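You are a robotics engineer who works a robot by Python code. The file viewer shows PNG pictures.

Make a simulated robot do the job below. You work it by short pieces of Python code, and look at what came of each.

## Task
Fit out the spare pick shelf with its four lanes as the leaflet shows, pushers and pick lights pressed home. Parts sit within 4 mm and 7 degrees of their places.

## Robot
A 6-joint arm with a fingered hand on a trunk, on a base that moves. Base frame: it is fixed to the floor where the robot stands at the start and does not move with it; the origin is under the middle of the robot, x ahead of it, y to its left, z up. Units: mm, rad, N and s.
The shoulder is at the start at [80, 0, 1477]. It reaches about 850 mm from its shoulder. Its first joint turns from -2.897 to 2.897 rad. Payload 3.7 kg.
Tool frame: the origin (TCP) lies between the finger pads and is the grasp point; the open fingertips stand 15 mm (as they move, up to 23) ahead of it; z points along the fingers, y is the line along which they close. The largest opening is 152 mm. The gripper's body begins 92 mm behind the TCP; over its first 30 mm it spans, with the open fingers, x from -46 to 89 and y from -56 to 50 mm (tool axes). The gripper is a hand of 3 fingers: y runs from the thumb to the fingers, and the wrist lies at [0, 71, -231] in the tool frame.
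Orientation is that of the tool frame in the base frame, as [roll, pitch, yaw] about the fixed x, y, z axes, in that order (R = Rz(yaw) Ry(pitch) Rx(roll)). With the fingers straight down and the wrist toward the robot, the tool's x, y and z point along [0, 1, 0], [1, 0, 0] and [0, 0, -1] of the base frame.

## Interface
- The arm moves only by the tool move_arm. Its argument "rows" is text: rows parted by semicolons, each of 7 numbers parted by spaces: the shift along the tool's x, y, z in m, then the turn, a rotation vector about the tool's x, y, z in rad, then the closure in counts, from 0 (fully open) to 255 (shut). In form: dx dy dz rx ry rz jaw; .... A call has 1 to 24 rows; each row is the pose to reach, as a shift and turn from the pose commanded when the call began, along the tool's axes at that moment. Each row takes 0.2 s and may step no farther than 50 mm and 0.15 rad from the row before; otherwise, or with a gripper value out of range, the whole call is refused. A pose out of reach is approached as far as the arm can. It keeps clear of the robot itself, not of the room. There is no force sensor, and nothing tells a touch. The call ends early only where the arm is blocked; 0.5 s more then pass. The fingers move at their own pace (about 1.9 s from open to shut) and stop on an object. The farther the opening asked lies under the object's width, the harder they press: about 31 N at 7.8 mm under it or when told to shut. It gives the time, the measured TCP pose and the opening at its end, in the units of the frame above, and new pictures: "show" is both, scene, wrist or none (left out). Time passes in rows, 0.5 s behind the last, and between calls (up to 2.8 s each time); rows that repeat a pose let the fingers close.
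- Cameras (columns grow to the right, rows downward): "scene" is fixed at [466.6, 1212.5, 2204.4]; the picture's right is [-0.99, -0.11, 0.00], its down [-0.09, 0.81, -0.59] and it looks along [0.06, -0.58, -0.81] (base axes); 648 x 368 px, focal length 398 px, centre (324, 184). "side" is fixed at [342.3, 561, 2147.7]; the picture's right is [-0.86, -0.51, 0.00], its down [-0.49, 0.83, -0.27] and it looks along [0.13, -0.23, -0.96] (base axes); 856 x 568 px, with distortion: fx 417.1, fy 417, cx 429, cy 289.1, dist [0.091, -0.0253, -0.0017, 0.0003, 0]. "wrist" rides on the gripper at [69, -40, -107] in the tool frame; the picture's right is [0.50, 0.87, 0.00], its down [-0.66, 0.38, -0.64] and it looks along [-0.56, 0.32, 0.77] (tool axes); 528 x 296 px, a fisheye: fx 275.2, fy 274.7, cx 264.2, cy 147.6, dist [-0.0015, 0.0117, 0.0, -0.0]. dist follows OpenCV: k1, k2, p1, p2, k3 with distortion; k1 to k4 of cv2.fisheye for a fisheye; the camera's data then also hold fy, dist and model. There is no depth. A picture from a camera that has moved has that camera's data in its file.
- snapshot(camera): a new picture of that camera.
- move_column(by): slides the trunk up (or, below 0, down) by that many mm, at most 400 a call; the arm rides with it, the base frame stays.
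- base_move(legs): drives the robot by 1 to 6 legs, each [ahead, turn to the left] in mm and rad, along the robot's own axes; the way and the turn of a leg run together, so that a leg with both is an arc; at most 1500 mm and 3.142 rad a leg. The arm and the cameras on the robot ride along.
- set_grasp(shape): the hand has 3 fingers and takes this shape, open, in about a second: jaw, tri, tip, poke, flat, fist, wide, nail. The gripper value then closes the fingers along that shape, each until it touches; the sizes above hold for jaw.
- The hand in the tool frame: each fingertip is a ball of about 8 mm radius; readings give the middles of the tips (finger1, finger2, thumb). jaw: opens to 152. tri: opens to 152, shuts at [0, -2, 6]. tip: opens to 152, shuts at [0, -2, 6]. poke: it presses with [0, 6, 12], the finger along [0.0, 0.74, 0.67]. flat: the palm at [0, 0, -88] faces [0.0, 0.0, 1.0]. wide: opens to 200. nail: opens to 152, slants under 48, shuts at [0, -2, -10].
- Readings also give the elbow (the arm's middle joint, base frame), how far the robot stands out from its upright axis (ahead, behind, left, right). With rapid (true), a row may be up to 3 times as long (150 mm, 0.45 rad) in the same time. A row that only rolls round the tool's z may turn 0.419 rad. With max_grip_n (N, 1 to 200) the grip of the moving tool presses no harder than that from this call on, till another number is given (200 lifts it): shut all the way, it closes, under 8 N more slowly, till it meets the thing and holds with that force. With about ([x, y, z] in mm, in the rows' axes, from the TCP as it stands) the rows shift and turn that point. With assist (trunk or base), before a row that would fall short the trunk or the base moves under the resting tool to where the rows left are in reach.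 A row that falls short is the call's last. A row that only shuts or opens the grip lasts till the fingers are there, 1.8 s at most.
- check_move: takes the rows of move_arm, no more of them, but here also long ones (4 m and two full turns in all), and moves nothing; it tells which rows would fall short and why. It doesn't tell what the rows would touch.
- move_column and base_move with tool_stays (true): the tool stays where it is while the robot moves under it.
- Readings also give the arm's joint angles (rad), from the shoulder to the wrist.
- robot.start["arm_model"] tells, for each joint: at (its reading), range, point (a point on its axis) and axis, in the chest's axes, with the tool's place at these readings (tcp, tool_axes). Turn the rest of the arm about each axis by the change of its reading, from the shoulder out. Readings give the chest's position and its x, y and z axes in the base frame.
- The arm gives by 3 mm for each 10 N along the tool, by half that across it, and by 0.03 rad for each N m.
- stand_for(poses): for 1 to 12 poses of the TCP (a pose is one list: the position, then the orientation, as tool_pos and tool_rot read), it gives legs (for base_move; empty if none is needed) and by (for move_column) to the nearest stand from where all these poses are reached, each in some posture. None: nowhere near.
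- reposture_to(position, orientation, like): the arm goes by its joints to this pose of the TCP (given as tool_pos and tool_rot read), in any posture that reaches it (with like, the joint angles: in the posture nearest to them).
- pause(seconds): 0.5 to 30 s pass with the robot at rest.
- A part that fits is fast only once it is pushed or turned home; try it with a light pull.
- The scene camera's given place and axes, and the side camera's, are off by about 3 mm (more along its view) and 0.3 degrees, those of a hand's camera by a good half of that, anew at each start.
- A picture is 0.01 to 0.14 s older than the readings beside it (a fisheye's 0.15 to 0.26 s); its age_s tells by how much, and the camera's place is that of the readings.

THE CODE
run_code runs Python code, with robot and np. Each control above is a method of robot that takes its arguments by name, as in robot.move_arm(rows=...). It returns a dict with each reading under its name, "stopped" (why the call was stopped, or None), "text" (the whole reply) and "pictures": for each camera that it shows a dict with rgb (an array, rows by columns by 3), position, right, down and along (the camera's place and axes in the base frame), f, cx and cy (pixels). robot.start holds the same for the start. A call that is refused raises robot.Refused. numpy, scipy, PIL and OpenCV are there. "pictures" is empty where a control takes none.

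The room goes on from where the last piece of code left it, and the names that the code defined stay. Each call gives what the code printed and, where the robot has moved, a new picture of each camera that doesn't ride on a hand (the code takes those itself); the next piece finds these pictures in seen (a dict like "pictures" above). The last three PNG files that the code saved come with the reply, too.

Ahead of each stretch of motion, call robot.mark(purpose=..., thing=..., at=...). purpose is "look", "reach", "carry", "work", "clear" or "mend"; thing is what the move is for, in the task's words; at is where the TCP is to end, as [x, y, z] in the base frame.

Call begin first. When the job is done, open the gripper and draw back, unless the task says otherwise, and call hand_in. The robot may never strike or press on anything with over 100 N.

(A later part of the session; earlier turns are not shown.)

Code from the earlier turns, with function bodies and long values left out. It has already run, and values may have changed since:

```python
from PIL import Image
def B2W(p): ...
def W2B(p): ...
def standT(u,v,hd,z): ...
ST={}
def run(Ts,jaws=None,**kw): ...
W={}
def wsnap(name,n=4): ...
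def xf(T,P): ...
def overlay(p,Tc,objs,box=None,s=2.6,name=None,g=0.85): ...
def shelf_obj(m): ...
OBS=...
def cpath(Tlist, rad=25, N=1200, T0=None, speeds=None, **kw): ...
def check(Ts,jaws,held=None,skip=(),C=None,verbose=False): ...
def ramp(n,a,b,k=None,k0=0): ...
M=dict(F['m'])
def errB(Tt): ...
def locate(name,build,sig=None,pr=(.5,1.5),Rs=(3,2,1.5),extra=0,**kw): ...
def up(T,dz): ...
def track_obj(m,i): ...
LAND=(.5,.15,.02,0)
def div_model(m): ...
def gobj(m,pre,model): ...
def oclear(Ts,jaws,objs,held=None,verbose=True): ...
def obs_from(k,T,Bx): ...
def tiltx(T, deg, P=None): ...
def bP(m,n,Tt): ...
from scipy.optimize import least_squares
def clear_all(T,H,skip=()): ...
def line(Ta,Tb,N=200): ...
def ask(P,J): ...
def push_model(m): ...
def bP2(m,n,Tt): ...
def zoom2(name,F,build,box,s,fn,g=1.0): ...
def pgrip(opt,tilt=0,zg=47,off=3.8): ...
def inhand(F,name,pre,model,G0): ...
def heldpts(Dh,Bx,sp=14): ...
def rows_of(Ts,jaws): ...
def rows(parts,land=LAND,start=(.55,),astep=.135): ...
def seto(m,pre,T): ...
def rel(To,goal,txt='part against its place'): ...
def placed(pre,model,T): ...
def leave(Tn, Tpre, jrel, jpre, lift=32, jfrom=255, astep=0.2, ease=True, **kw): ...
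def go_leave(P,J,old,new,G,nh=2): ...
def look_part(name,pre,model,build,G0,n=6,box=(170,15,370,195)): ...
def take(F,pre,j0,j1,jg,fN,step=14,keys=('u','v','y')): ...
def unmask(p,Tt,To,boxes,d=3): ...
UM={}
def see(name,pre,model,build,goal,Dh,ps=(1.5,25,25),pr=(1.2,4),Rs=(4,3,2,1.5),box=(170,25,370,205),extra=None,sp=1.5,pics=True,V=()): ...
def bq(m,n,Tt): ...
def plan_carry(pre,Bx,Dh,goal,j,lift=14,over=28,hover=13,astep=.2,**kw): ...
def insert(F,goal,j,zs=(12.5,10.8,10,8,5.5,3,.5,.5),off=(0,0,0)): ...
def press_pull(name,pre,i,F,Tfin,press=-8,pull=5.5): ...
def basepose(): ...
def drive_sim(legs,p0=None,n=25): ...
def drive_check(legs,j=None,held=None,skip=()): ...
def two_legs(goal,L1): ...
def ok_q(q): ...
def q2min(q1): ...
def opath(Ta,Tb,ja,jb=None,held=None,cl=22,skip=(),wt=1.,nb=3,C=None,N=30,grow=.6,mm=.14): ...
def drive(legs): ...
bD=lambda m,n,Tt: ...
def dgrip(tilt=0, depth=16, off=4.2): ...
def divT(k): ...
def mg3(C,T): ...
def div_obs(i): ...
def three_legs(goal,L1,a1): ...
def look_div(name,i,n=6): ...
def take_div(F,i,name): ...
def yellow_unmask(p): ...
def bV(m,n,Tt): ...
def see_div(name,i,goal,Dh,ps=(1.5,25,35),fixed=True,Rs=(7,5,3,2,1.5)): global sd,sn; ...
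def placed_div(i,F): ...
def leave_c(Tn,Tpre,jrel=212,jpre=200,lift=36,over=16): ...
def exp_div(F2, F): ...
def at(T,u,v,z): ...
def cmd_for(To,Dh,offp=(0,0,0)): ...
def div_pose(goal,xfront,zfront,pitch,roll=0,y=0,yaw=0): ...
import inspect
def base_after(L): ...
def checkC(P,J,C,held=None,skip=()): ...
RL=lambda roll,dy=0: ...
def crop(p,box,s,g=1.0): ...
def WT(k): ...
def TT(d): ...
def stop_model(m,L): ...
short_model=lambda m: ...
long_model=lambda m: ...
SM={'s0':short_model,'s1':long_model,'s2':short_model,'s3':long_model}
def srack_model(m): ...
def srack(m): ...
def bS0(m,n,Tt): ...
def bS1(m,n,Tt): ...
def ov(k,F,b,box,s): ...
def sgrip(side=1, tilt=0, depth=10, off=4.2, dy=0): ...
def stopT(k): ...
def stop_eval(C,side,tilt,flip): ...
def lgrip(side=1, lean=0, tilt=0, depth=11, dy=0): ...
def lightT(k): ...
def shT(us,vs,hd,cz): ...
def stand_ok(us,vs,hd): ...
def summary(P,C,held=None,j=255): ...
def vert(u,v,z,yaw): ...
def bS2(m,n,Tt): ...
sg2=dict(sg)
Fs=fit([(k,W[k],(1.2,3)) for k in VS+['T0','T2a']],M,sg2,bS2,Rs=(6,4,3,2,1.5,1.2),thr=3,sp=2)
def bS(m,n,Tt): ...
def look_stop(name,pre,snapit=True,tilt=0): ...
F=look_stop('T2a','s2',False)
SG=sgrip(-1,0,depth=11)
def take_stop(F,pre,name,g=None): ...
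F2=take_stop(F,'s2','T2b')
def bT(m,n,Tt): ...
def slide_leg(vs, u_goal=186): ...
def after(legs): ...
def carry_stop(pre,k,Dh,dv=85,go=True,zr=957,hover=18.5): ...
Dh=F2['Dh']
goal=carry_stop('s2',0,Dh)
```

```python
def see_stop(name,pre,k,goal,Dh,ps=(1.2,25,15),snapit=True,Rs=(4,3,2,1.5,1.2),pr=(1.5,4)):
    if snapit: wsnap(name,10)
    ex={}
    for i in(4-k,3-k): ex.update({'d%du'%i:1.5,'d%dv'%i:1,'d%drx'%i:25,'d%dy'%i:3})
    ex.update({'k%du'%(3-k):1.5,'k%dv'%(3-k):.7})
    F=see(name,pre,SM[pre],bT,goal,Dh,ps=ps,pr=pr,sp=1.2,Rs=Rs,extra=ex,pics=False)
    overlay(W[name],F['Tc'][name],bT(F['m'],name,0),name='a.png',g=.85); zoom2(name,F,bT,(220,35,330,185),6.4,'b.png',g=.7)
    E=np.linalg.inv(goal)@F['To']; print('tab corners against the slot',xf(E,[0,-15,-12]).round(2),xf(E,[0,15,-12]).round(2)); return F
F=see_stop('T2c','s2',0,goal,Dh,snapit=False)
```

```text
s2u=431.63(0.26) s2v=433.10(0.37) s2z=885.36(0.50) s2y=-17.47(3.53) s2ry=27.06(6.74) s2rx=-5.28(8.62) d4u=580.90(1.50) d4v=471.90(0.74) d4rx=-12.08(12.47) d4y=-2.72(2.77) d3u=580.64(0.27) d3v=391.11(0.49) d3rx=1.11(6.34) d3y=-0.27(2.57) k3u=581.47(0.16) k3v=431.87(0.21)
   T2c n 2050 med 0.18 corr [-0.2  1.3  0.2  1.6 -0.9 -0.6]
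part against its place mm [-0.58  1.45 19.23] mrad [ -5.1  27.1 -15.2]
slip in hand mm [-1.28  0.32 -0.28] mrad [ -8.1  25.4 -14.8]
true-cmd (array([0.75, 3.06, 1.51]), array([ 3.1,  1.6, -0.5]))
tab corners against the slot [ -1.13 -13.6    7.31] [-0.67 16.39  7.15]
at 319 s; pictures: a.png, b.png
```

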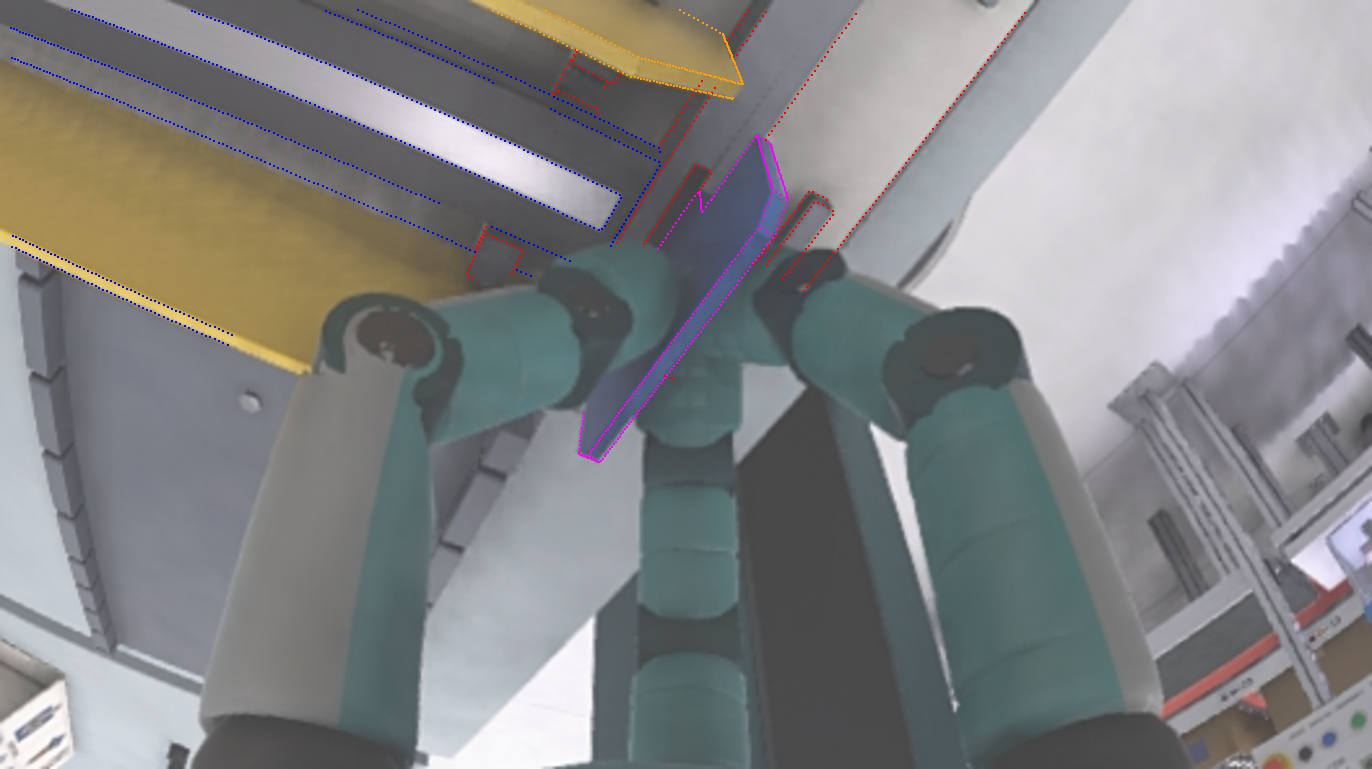

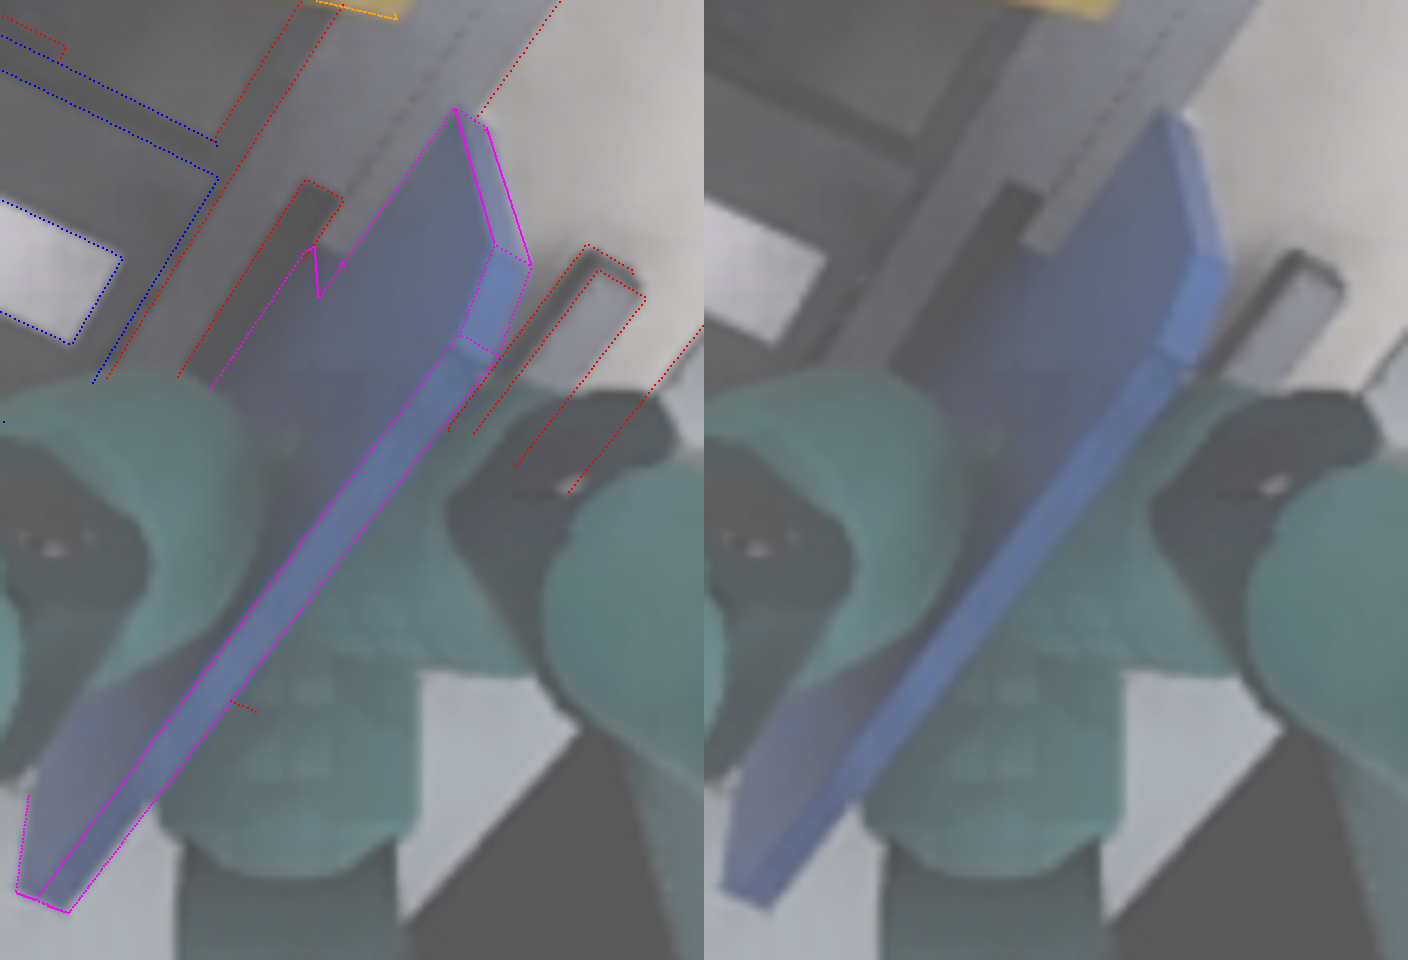

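```python
_sm=inspect.getsource(stop_model).replace('for k in(0,7,8,9,10,11)','for k in(0,2,5,7,8,9,10,11)'); exec(_sm); M['stc']=.05
Dh=F['Dh']; Tfin=insert(F,goal,255,zs=(17,15,14.2,14.2))
F=see_stop('T2d','s2',0,goal,Dh,ps=(.8,10,8))
```

```text
t 320.5 at [429.4 429.3 904.4] meas-cmd [1.4 1.2 0.6] [-0.  1. -1.] open 3.4 chest 1478.1
s2u=432.87(0.26) s2v=430.74(0.34) s2z=879.73(0.43) s2y=-2.08(3.26) s2ry=4.53(6.43) s2rx=-0.48(6.46) d4u=580.80(0.33) d4v=471.93(0.71) d4rx=-10.69(12.02) d4y=-2.88(2.75) d3u=580.66(0.25) d3v=391.20(0.52) d3rx=-0.42(6.84) d3y=-0.35(2.49) k3u=581.54(0.17) k3v=431.89(0.23)
   T2d n 2107 med 0.21 corr [-0.1 -0.2 -0.4  1.5 -0.1 -0.3]
part against its place mm [ 0.67 -0.91 13.6 ] mrad [-0.5  4.5  0.1]
slip in hand mm [-0.17  0.13 -0.14] mrad [2.2 6.1 0.4]
true-cmd (array([1.54, 2.08, 1.05]), array([ 0.3,  0.1, -0.7]))
tab corners against the slot [  0.62 -15.92   1.61] [ 0.62 14.08  1.6 ]
at 320 s; pictures: scene, side, a.png, b.png
```

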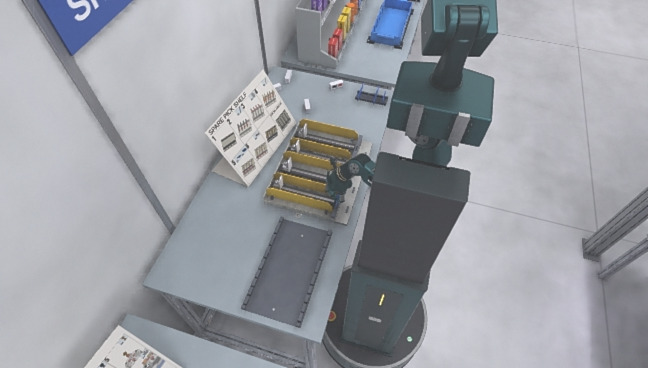

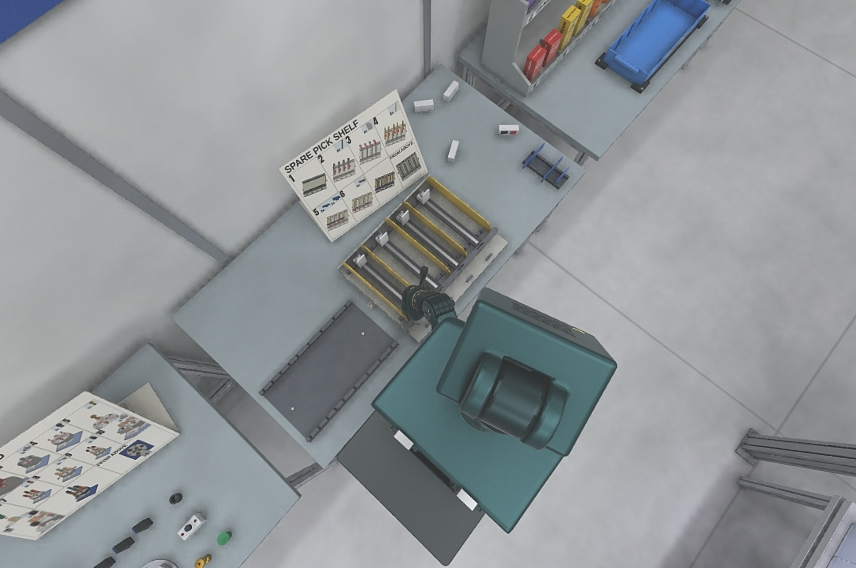

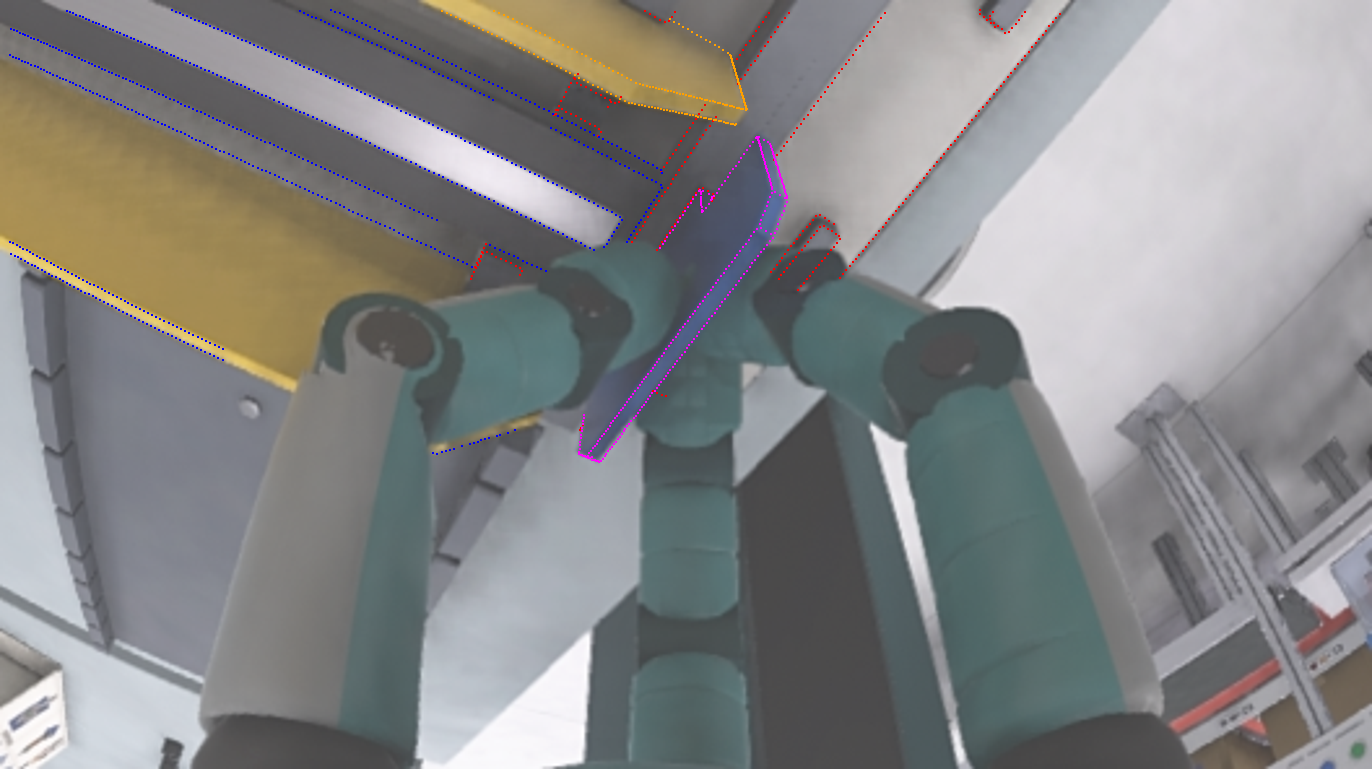

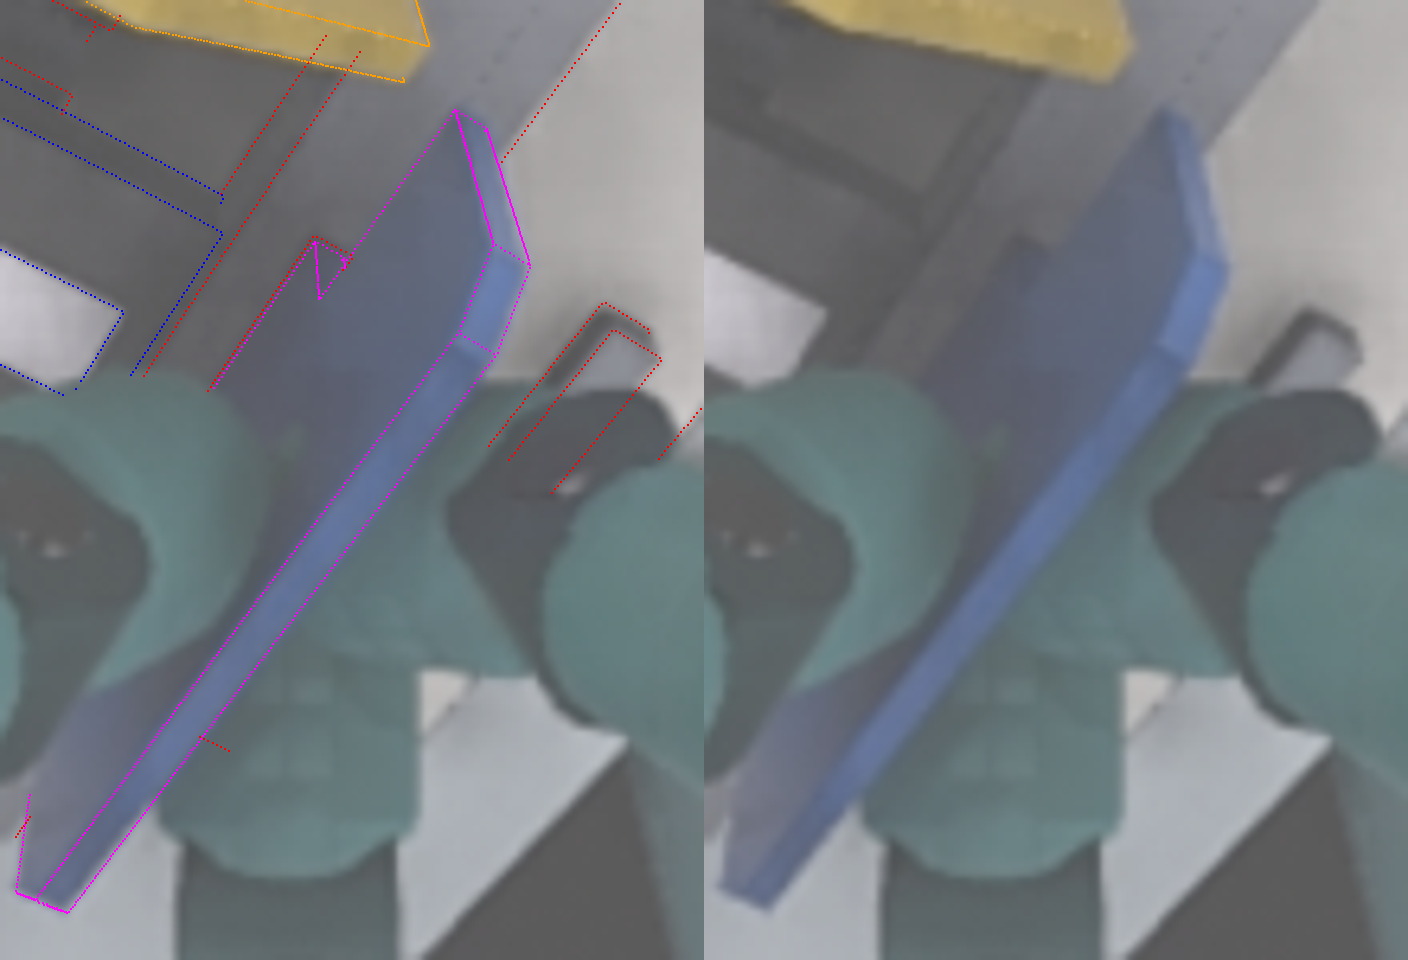

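```python
Dh=F['Dh']; Tfin=insert(F,goal,255,zs=(13.3,12.5,11,9,9),off=(.1,-.1,0))
F=see_stop('T2e','s2',0,goal,Dh,ps=(.8,12,10))
```

```text
t 321.5 at [428.6 430.5 898.6] meas-cmd [ 1.2  1.6 -0.6] [-0.  3. -1.] open 3.4 chest 1478.1
s2u=432.19(0.29) s2v=431.99(0.35) s2z=875.35(0.44) s2y=-0.85(3.50) s2ry=6.61(7.61) s2rx=0.54(7.46) d4u=580.69(0.28) d4v=471.73(0.67) d4rx=-9.20(11.06) d4y=-2.75(2.75) d3u=580.55(0.23) d3v=391.20(0.49) d3rx=-1.14(6.27) d3y=-0.27(2.48) k3u=584.83(0.17) k3v=431.82(0.22)
   T2e n 2092 med 0.22 corr [ 0.3  0.3 -1.4  1.7  0.5 -2. ]
part against its place mm [-0.01  0.34  9.21] mrad [0.5 6.6 1.3]
slip in hand mm [-0.05  0.09 -0.  ] mrad [1.1 1.7 0.1]
true-cmd (array([1.5 , 2.43, 1.26]), array([0.2, 0.5, 0.4]))
tab corners against the slot [ -0.07 -14.66  -2.79] [-0.11 15.34 -2.78]
at 322 s; pictures: scene, side, a.png, b.png
```

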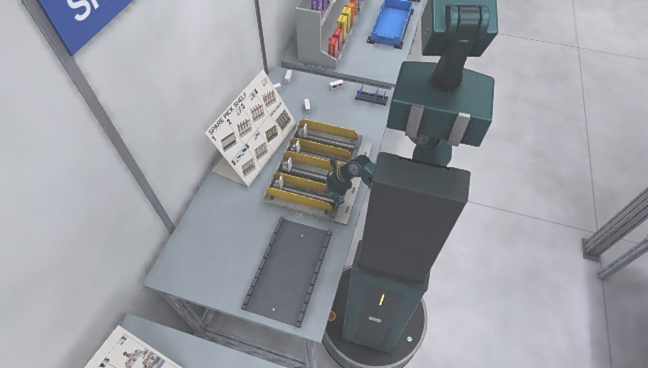

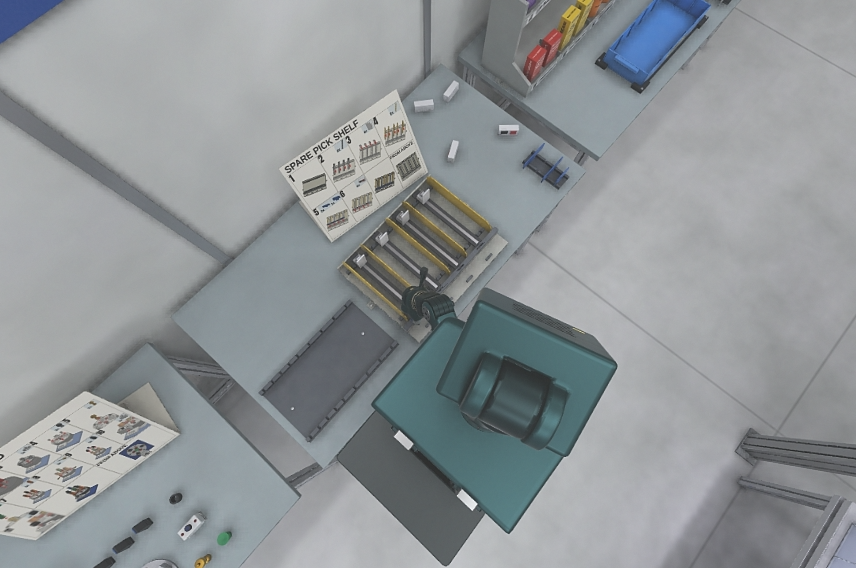

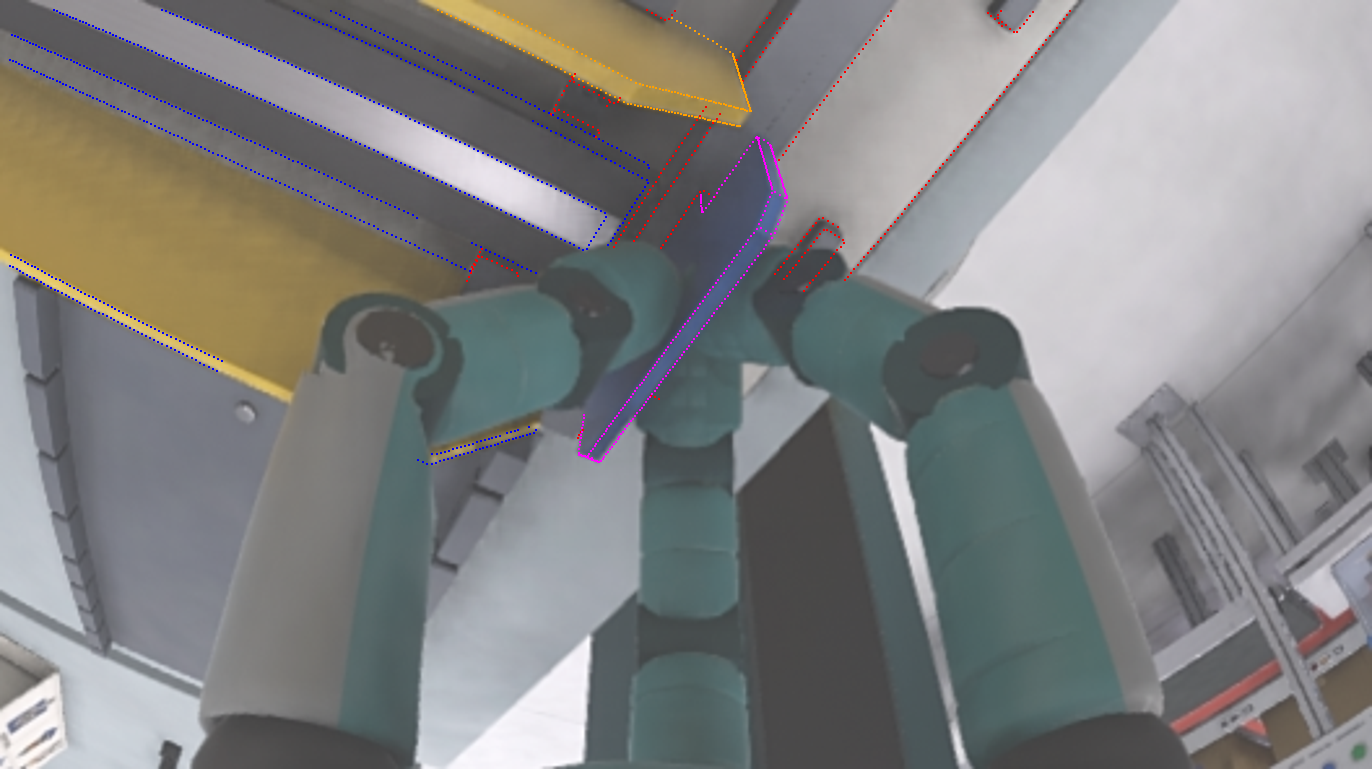

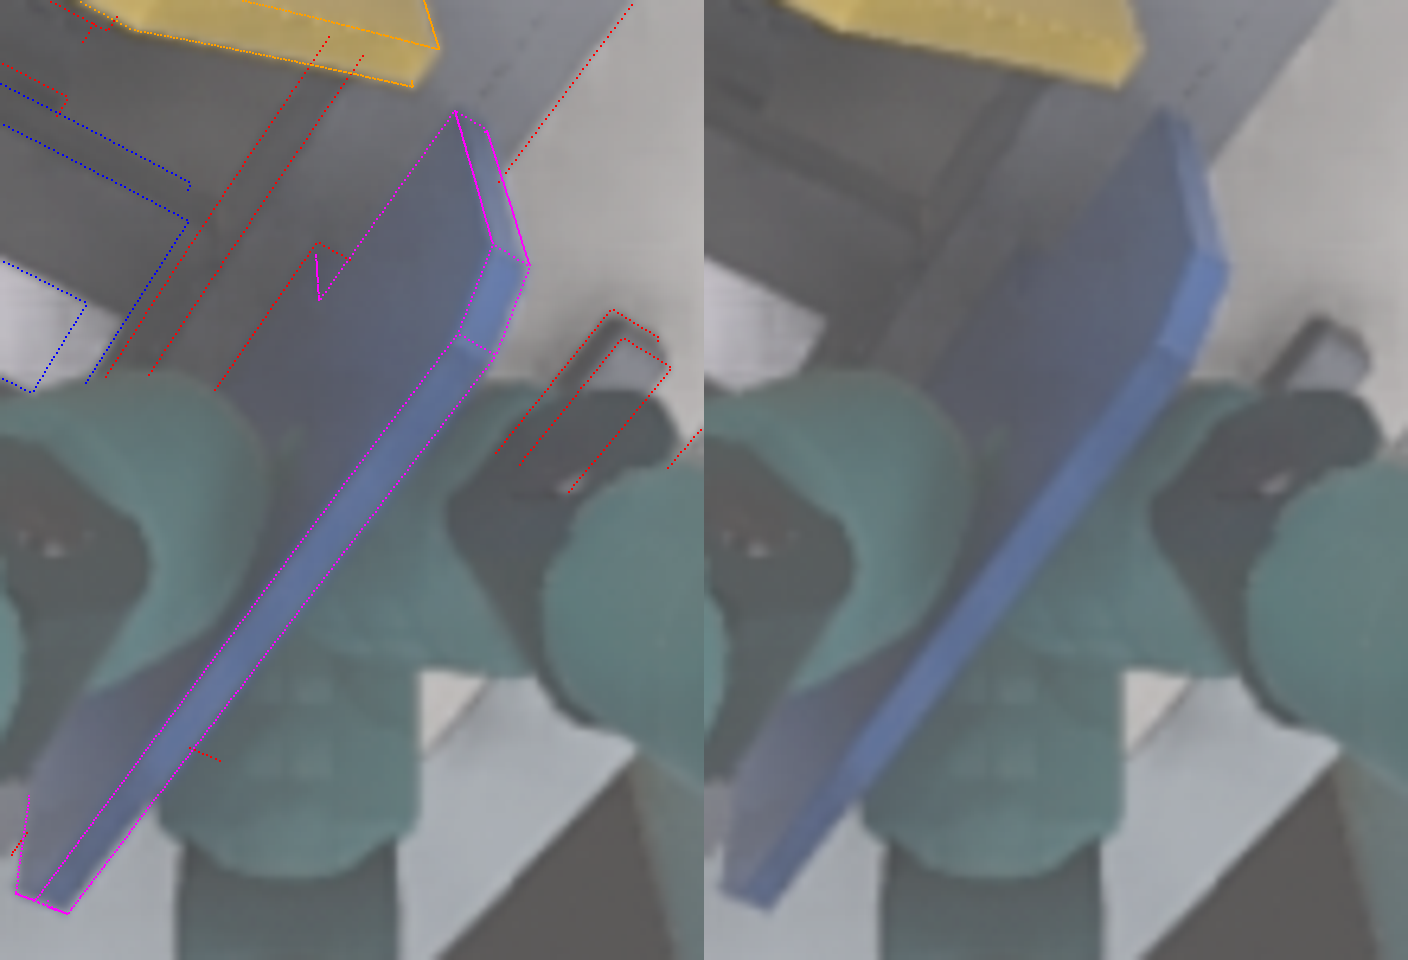

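```python
M['k3u']=581.5; Dh=F['Dh']; Tfin=up(ST['cmd'],-F['rel'][2,3]); run([up(Tfin,z) for z in(6,2.5,0,-1.2,-1.2)],255)
F=see_stop('T2f','s2',0,goal,Dh,ps=(.8,12,10))
```

```text
t 322.6 at [427.9 430.  890. ] meas-cmd [0.5 1.  1.2] [-2. -1. -1.] open 3.6 chest 1479.3
s2u=431.90(0.35) s2v=431.65(0.38) s2z=865.44(0.48) s2y=0.25(3.91) s2ry=11.61(9.39) s2rx=6.45(6.80) d4u=580.74(0.18) d4v=471.72(0.66) d4rx=2.61(11.28) d4y=-2.61(2.29) d3u=580.34(0.21) d3v=391.00(0.46) d3rx=3.30(5.70) d3y=-0.20(2.37) k3u=581.72(0.73) k3v=431.19(0.18)
   T2f n 2257 med 0.18 corr [ 0.3 -0.1  0.2  1.5 -0.5  0.7]
part against its place mm [-0.29 -0.   -0.69] mrad [ 6.4 11.6  2.4]
slip in hand mm [-0.11  0.19  0.67] mrad [6.5 7.7 3.6]
true-cmd (array([1.26, 1.92, 1.09]), array([-0.4, -2.2, -2.1]))
tab corners against the slot [ -0.4  -14.93 -12.79] [ -0.47  15.07 -12.59]
at 323 s; pictures: scene, side, a.png, b.png
```

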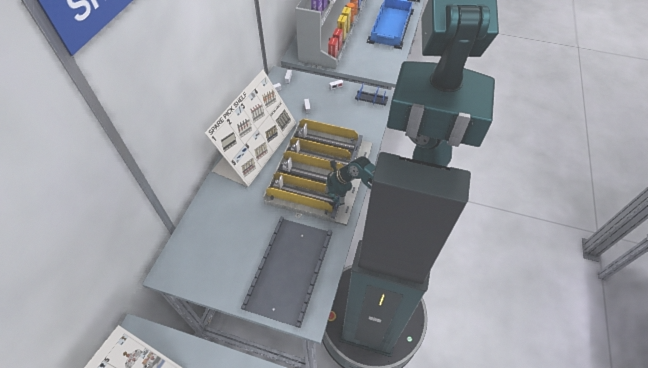

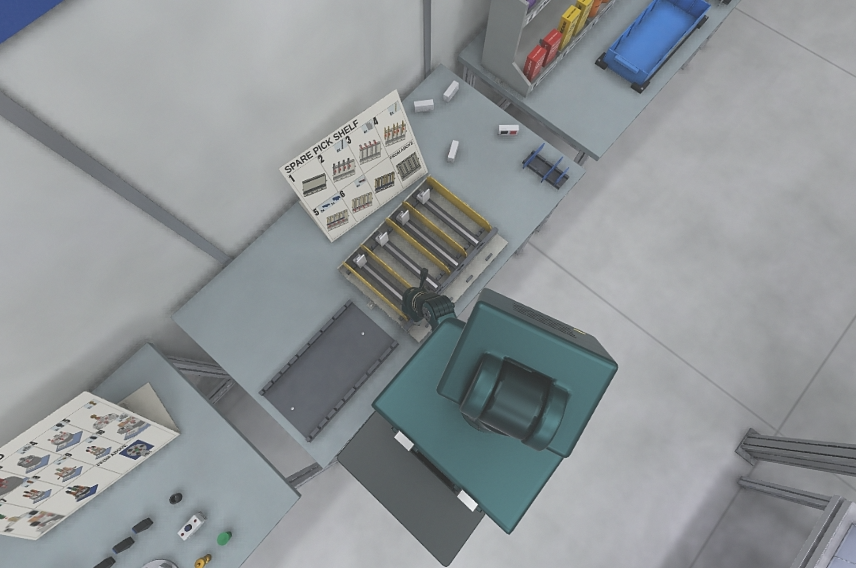

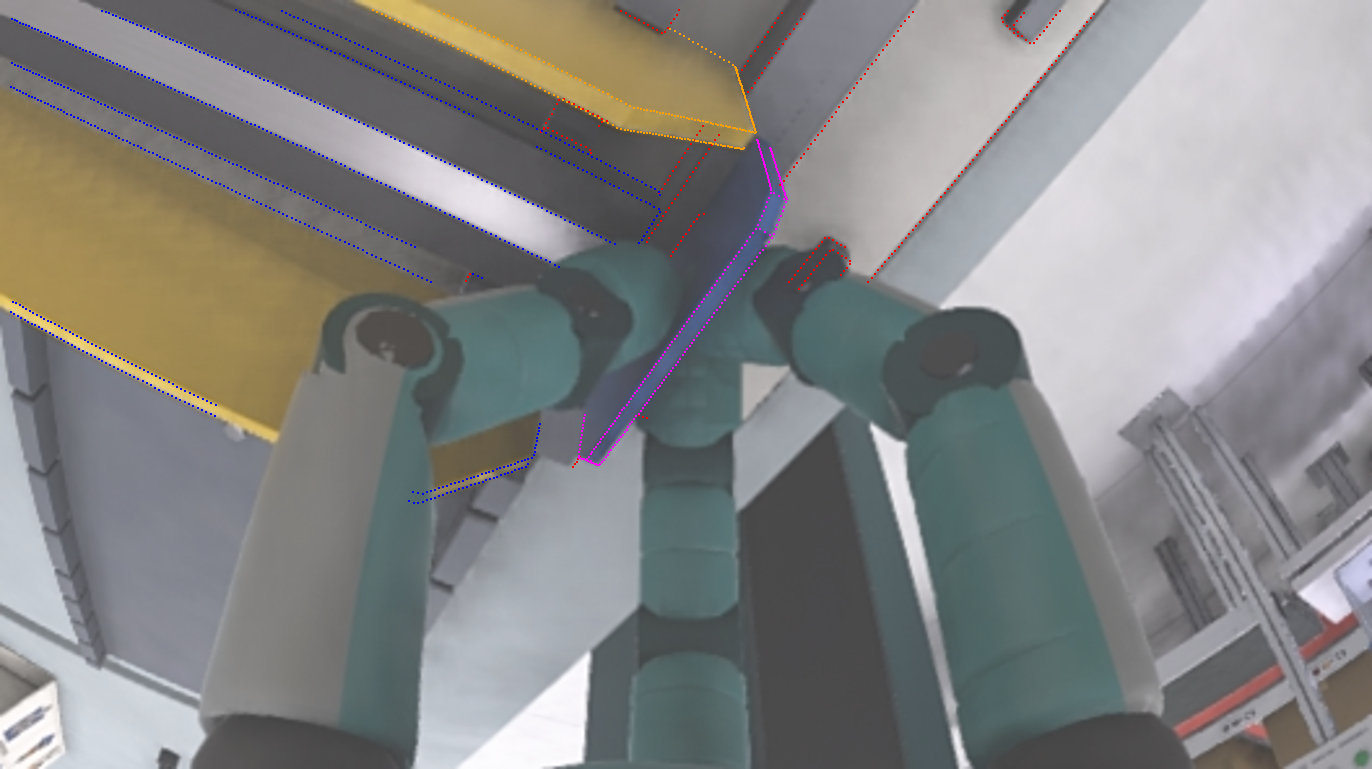

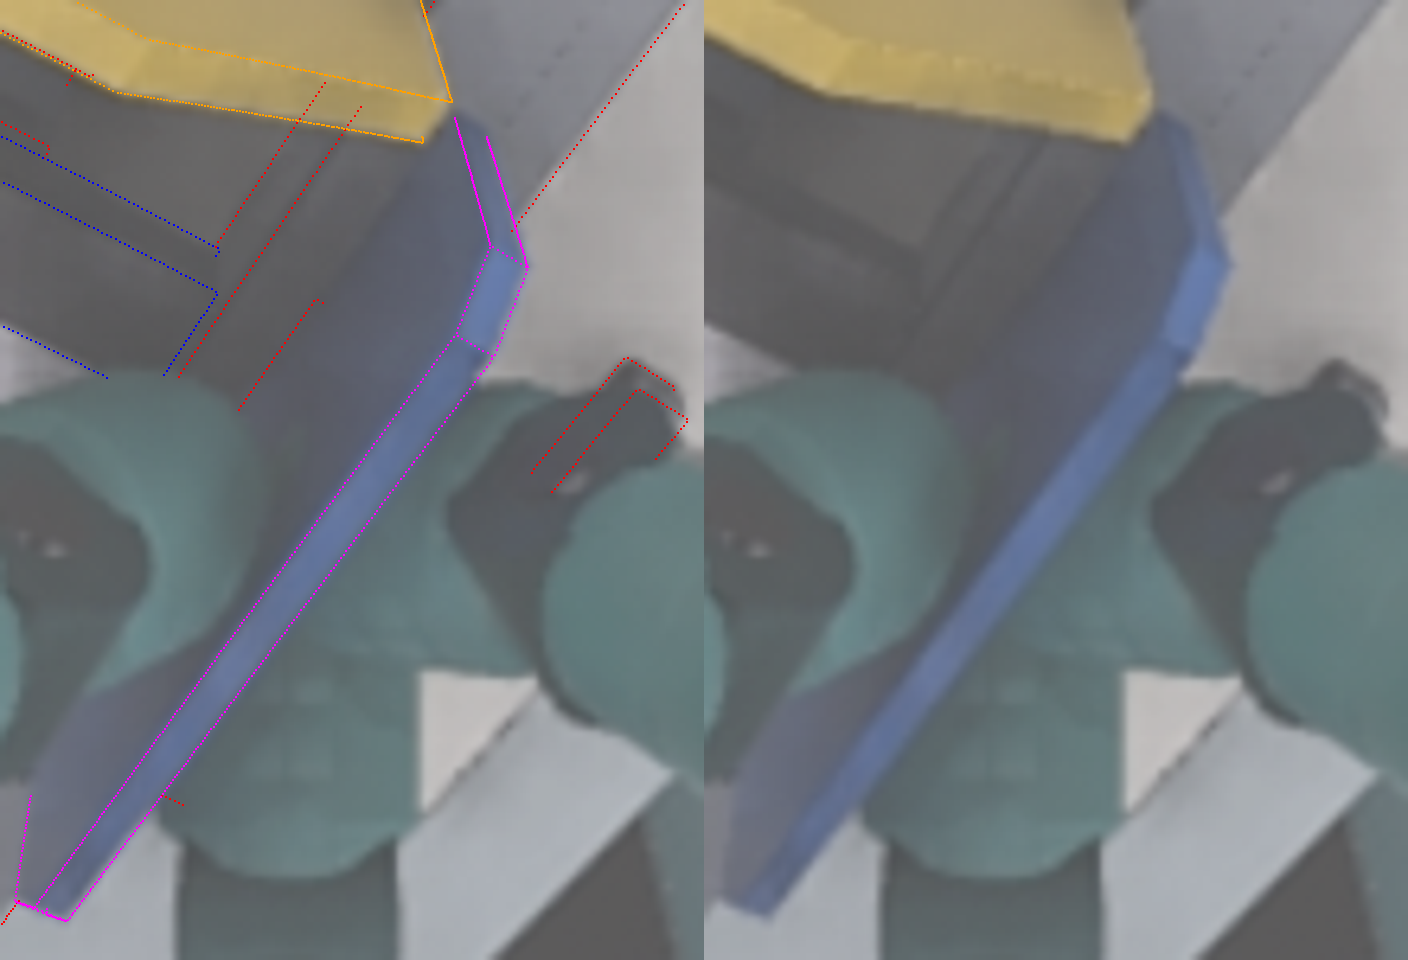

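```python
def placed_stop(pre,k):
    seto(M,pre,stopT(k)); o=gobj(M,pre,SM[pre]); obs_from(pre,o[0],o[2])
def release_up(old,z=940,jrel=214):
    Tn=up(ST['cmd'],.8); Ta=up(Tn,z-Tn[2,3]); P=[Tn,Tn]+cpath([Ta],T0=Tn,step=20,land=(.5,.1),start=(.5,)); J=[255]+[jrel]*(len(P)-1)
    robot.mark(purpose='clear',thing=old,at=Ta[:3,3].round().tolist()); run(P,J)
def reach_stop(pre,vs,g=None):
    G=gobj(M,pre,SM[pre])[0]@(SG if g is None else g); Tpre=up(G,31); Tpre[:3,3]-=B2W([0,2.5,0]); legs=slide_leg(vs); C2,Sh=after(legs); print(legs,'margin at the grip %.2f'%mg3(C2,G))
    robot.mark(purpose='reach',thing='front stop',at=G[:3,3].round().tolist())
    drive_check(legs); drive(legs)
    P=cpath([up(Tpre,32),Tpre],rad=16,speeds=[46,24],land=LAND); J=ramp(len(P),ST['jaw'],206,k=4,k0=1); mm,cl=check(P,J); t=ask(P,J)
    if 'every row' in t and cl>8: run(P,J); return True
placed_stop('s2',0); release_up('front stop'); wsnap('T2g',6)
if reach_stop('s3',118): F=look_stop('T3a','s3')
Image.fromarray(crop(W['T2g'],(0,0,528,296),2.6)).save('b.png')
```

```text
t 325.1 at [428.3 429.5 941.1] meas-cmd [0.9 0.6 1.1] [-2.  1. -1.] open 23.9 chest 1479.2
[[400.42207111221, 0]] margin at the grip 0.44
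ends [189.4 198. ] -89.1 column to bench edge 39 base centre to leg 363 hand 14 d1
t 327.8 stopped None tcpB [434.4  28.3 940.8] rot [3.126, -0.01, -1.736] open 23.9 q [-1.108, -0.29, 0.0, 2.112, 0.305, -1.21, 2.648]
  tips [[18.1, 9.3, 6.7], [-18.0, 12.0, 5.4], [0.0, -21.3, 6.4]] base [183.9 193.8] -89.0 chest z 1476.4
rows 12 margin 0.43 dq 0.21 clear 16 s3@10
every row is in reach
fingertips at the last pose, as now bent (base frame): [[433.0, -361.0, 886.0], [439.0, -327.0, 886.0], [467.0, -351.0, 886.0]]
t 330.2 at [ 503.2 -256.   892. ] meas-cmd [-0.7 -1.3 -0.4] [3. 3. 7.] open 27.5 chest 1477.9
s3u=508.27(0.17) s3v=-252.42(0.16) s3y=-2.89(1.96) s3ry=-0.97(5.20)
   T3a n 962 med 0.20 corr [-1.8 -0.9 -1.8  0.6 -0.7  0.4]
true-cmd (array([0.6 , 1.51, 1.64]), array([4.2, 1.8, 3.4]))
hand against the grip mm [  0.73  -0.46 -31.64] mrad [-2.8 -4.2 -3.8]
at 330 s; pictures: scene, side, a.png, b.png
```

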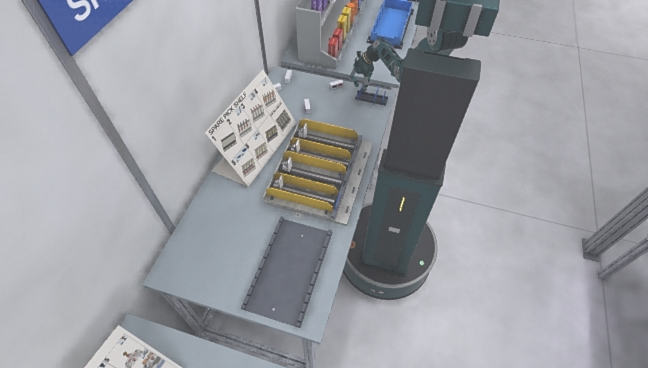

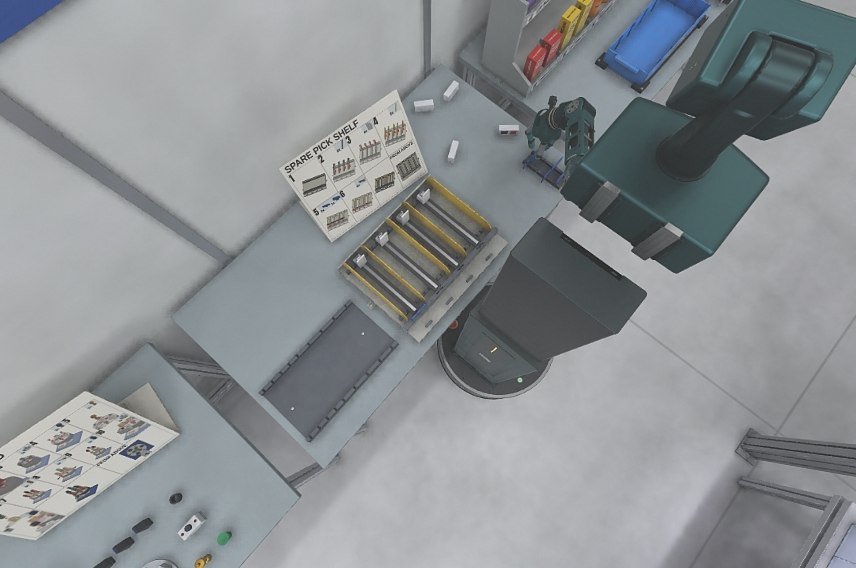

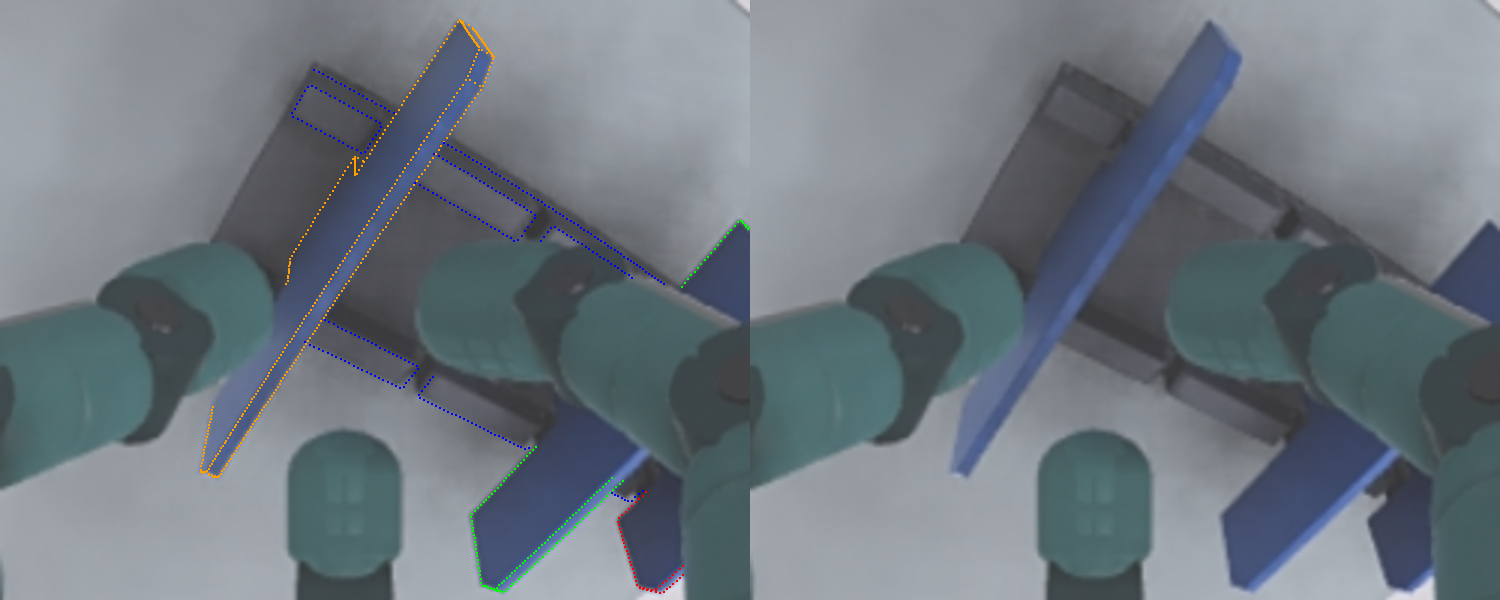

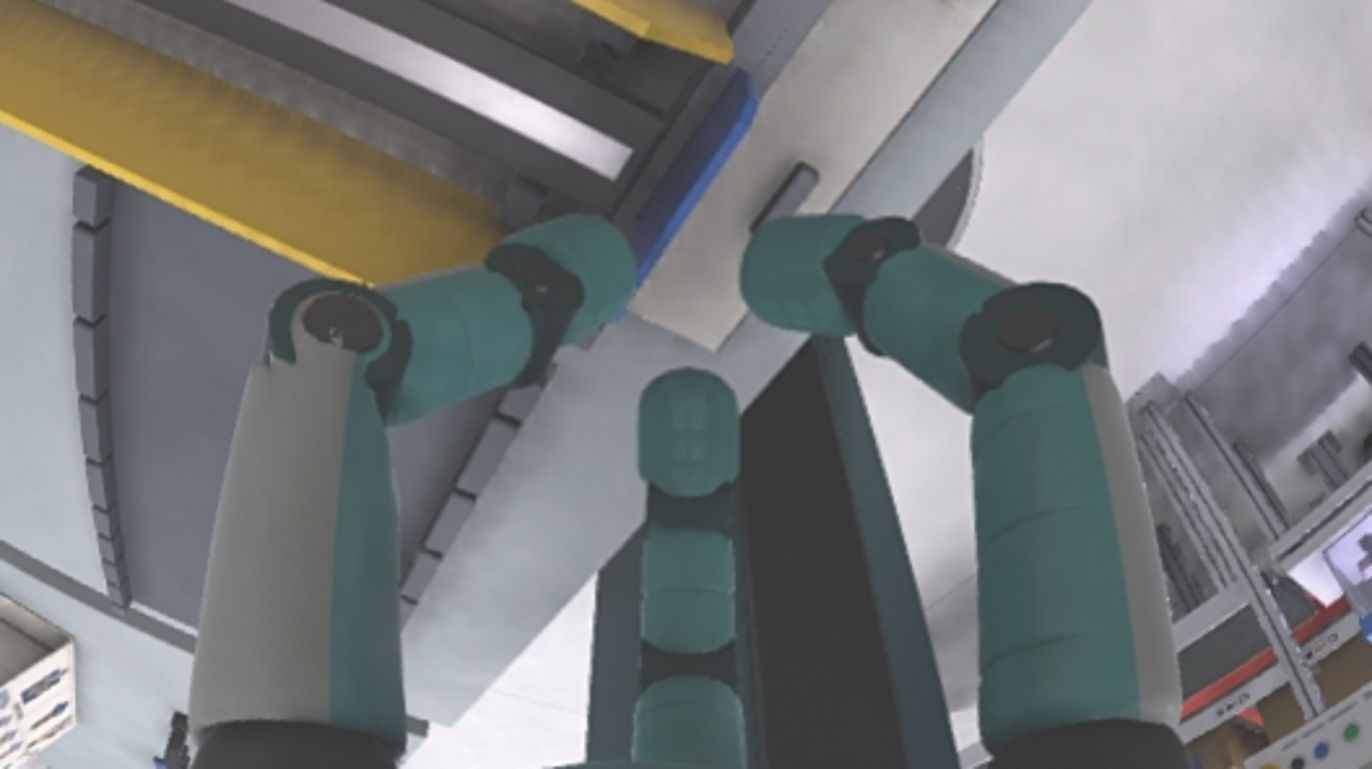

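```python
DhS=Dh.copy(); rel(DhS,np.linalg.inv(SG),'first stop hung in the hand at')
F2=take_stop(F,'s3','T3b')
```

```text
first stop hung in the hand at mm [-0.51  0.71  0.73] mrad [  8.5  -8.6 -27.4]
m0.75 q4 0.78 q6 -0.97 q7 1.86
t 332.8 at [ 503.6 -254.8  858.3] meas-cmd [ 0.1 -0.9 -1.5] [ 0.  3. -1.] open 3.2 chest 1477.9
t 332.8 stopped None tcpB [ 503.6 -254.8  858.3] rot [3.141, -0.004, -1.768] open 3.2 q [-0.574, 0.52, 0.0, 0.754, 0.702, -0.963, 1.845]
  tips [[7.3, 4.4, 6.7], [-8.8, 4.6, 5.8], [-0.1, -11.4, 6.9]] base [183.9 193.8] -89.0 chest z 1477.9
s3u=507.30(0.22) s3v=-252.03(0.24) s3z=835.84(0.44) s3y=18.31(2.71) s3ry=3.49(5.63) s3rx=12.75(6.99)
   T3b n 988 med 0.26 corr [-1.6 -0.4 -1.4 -0.7  1.3 -0.4]
part against its place mm [-0.97  0.39  0.19] mrad [12.7  3.6 21.2]
slip in hand mm [-0.96  0.27  1.19] mrad [18.2  1.7 24.5]
true-cmd (array([0.66, 1.77, 0.65]), array([-1.3,  4.7,  0.1]))
at 333 s; pictures: scene, side, a.png, b.png
```

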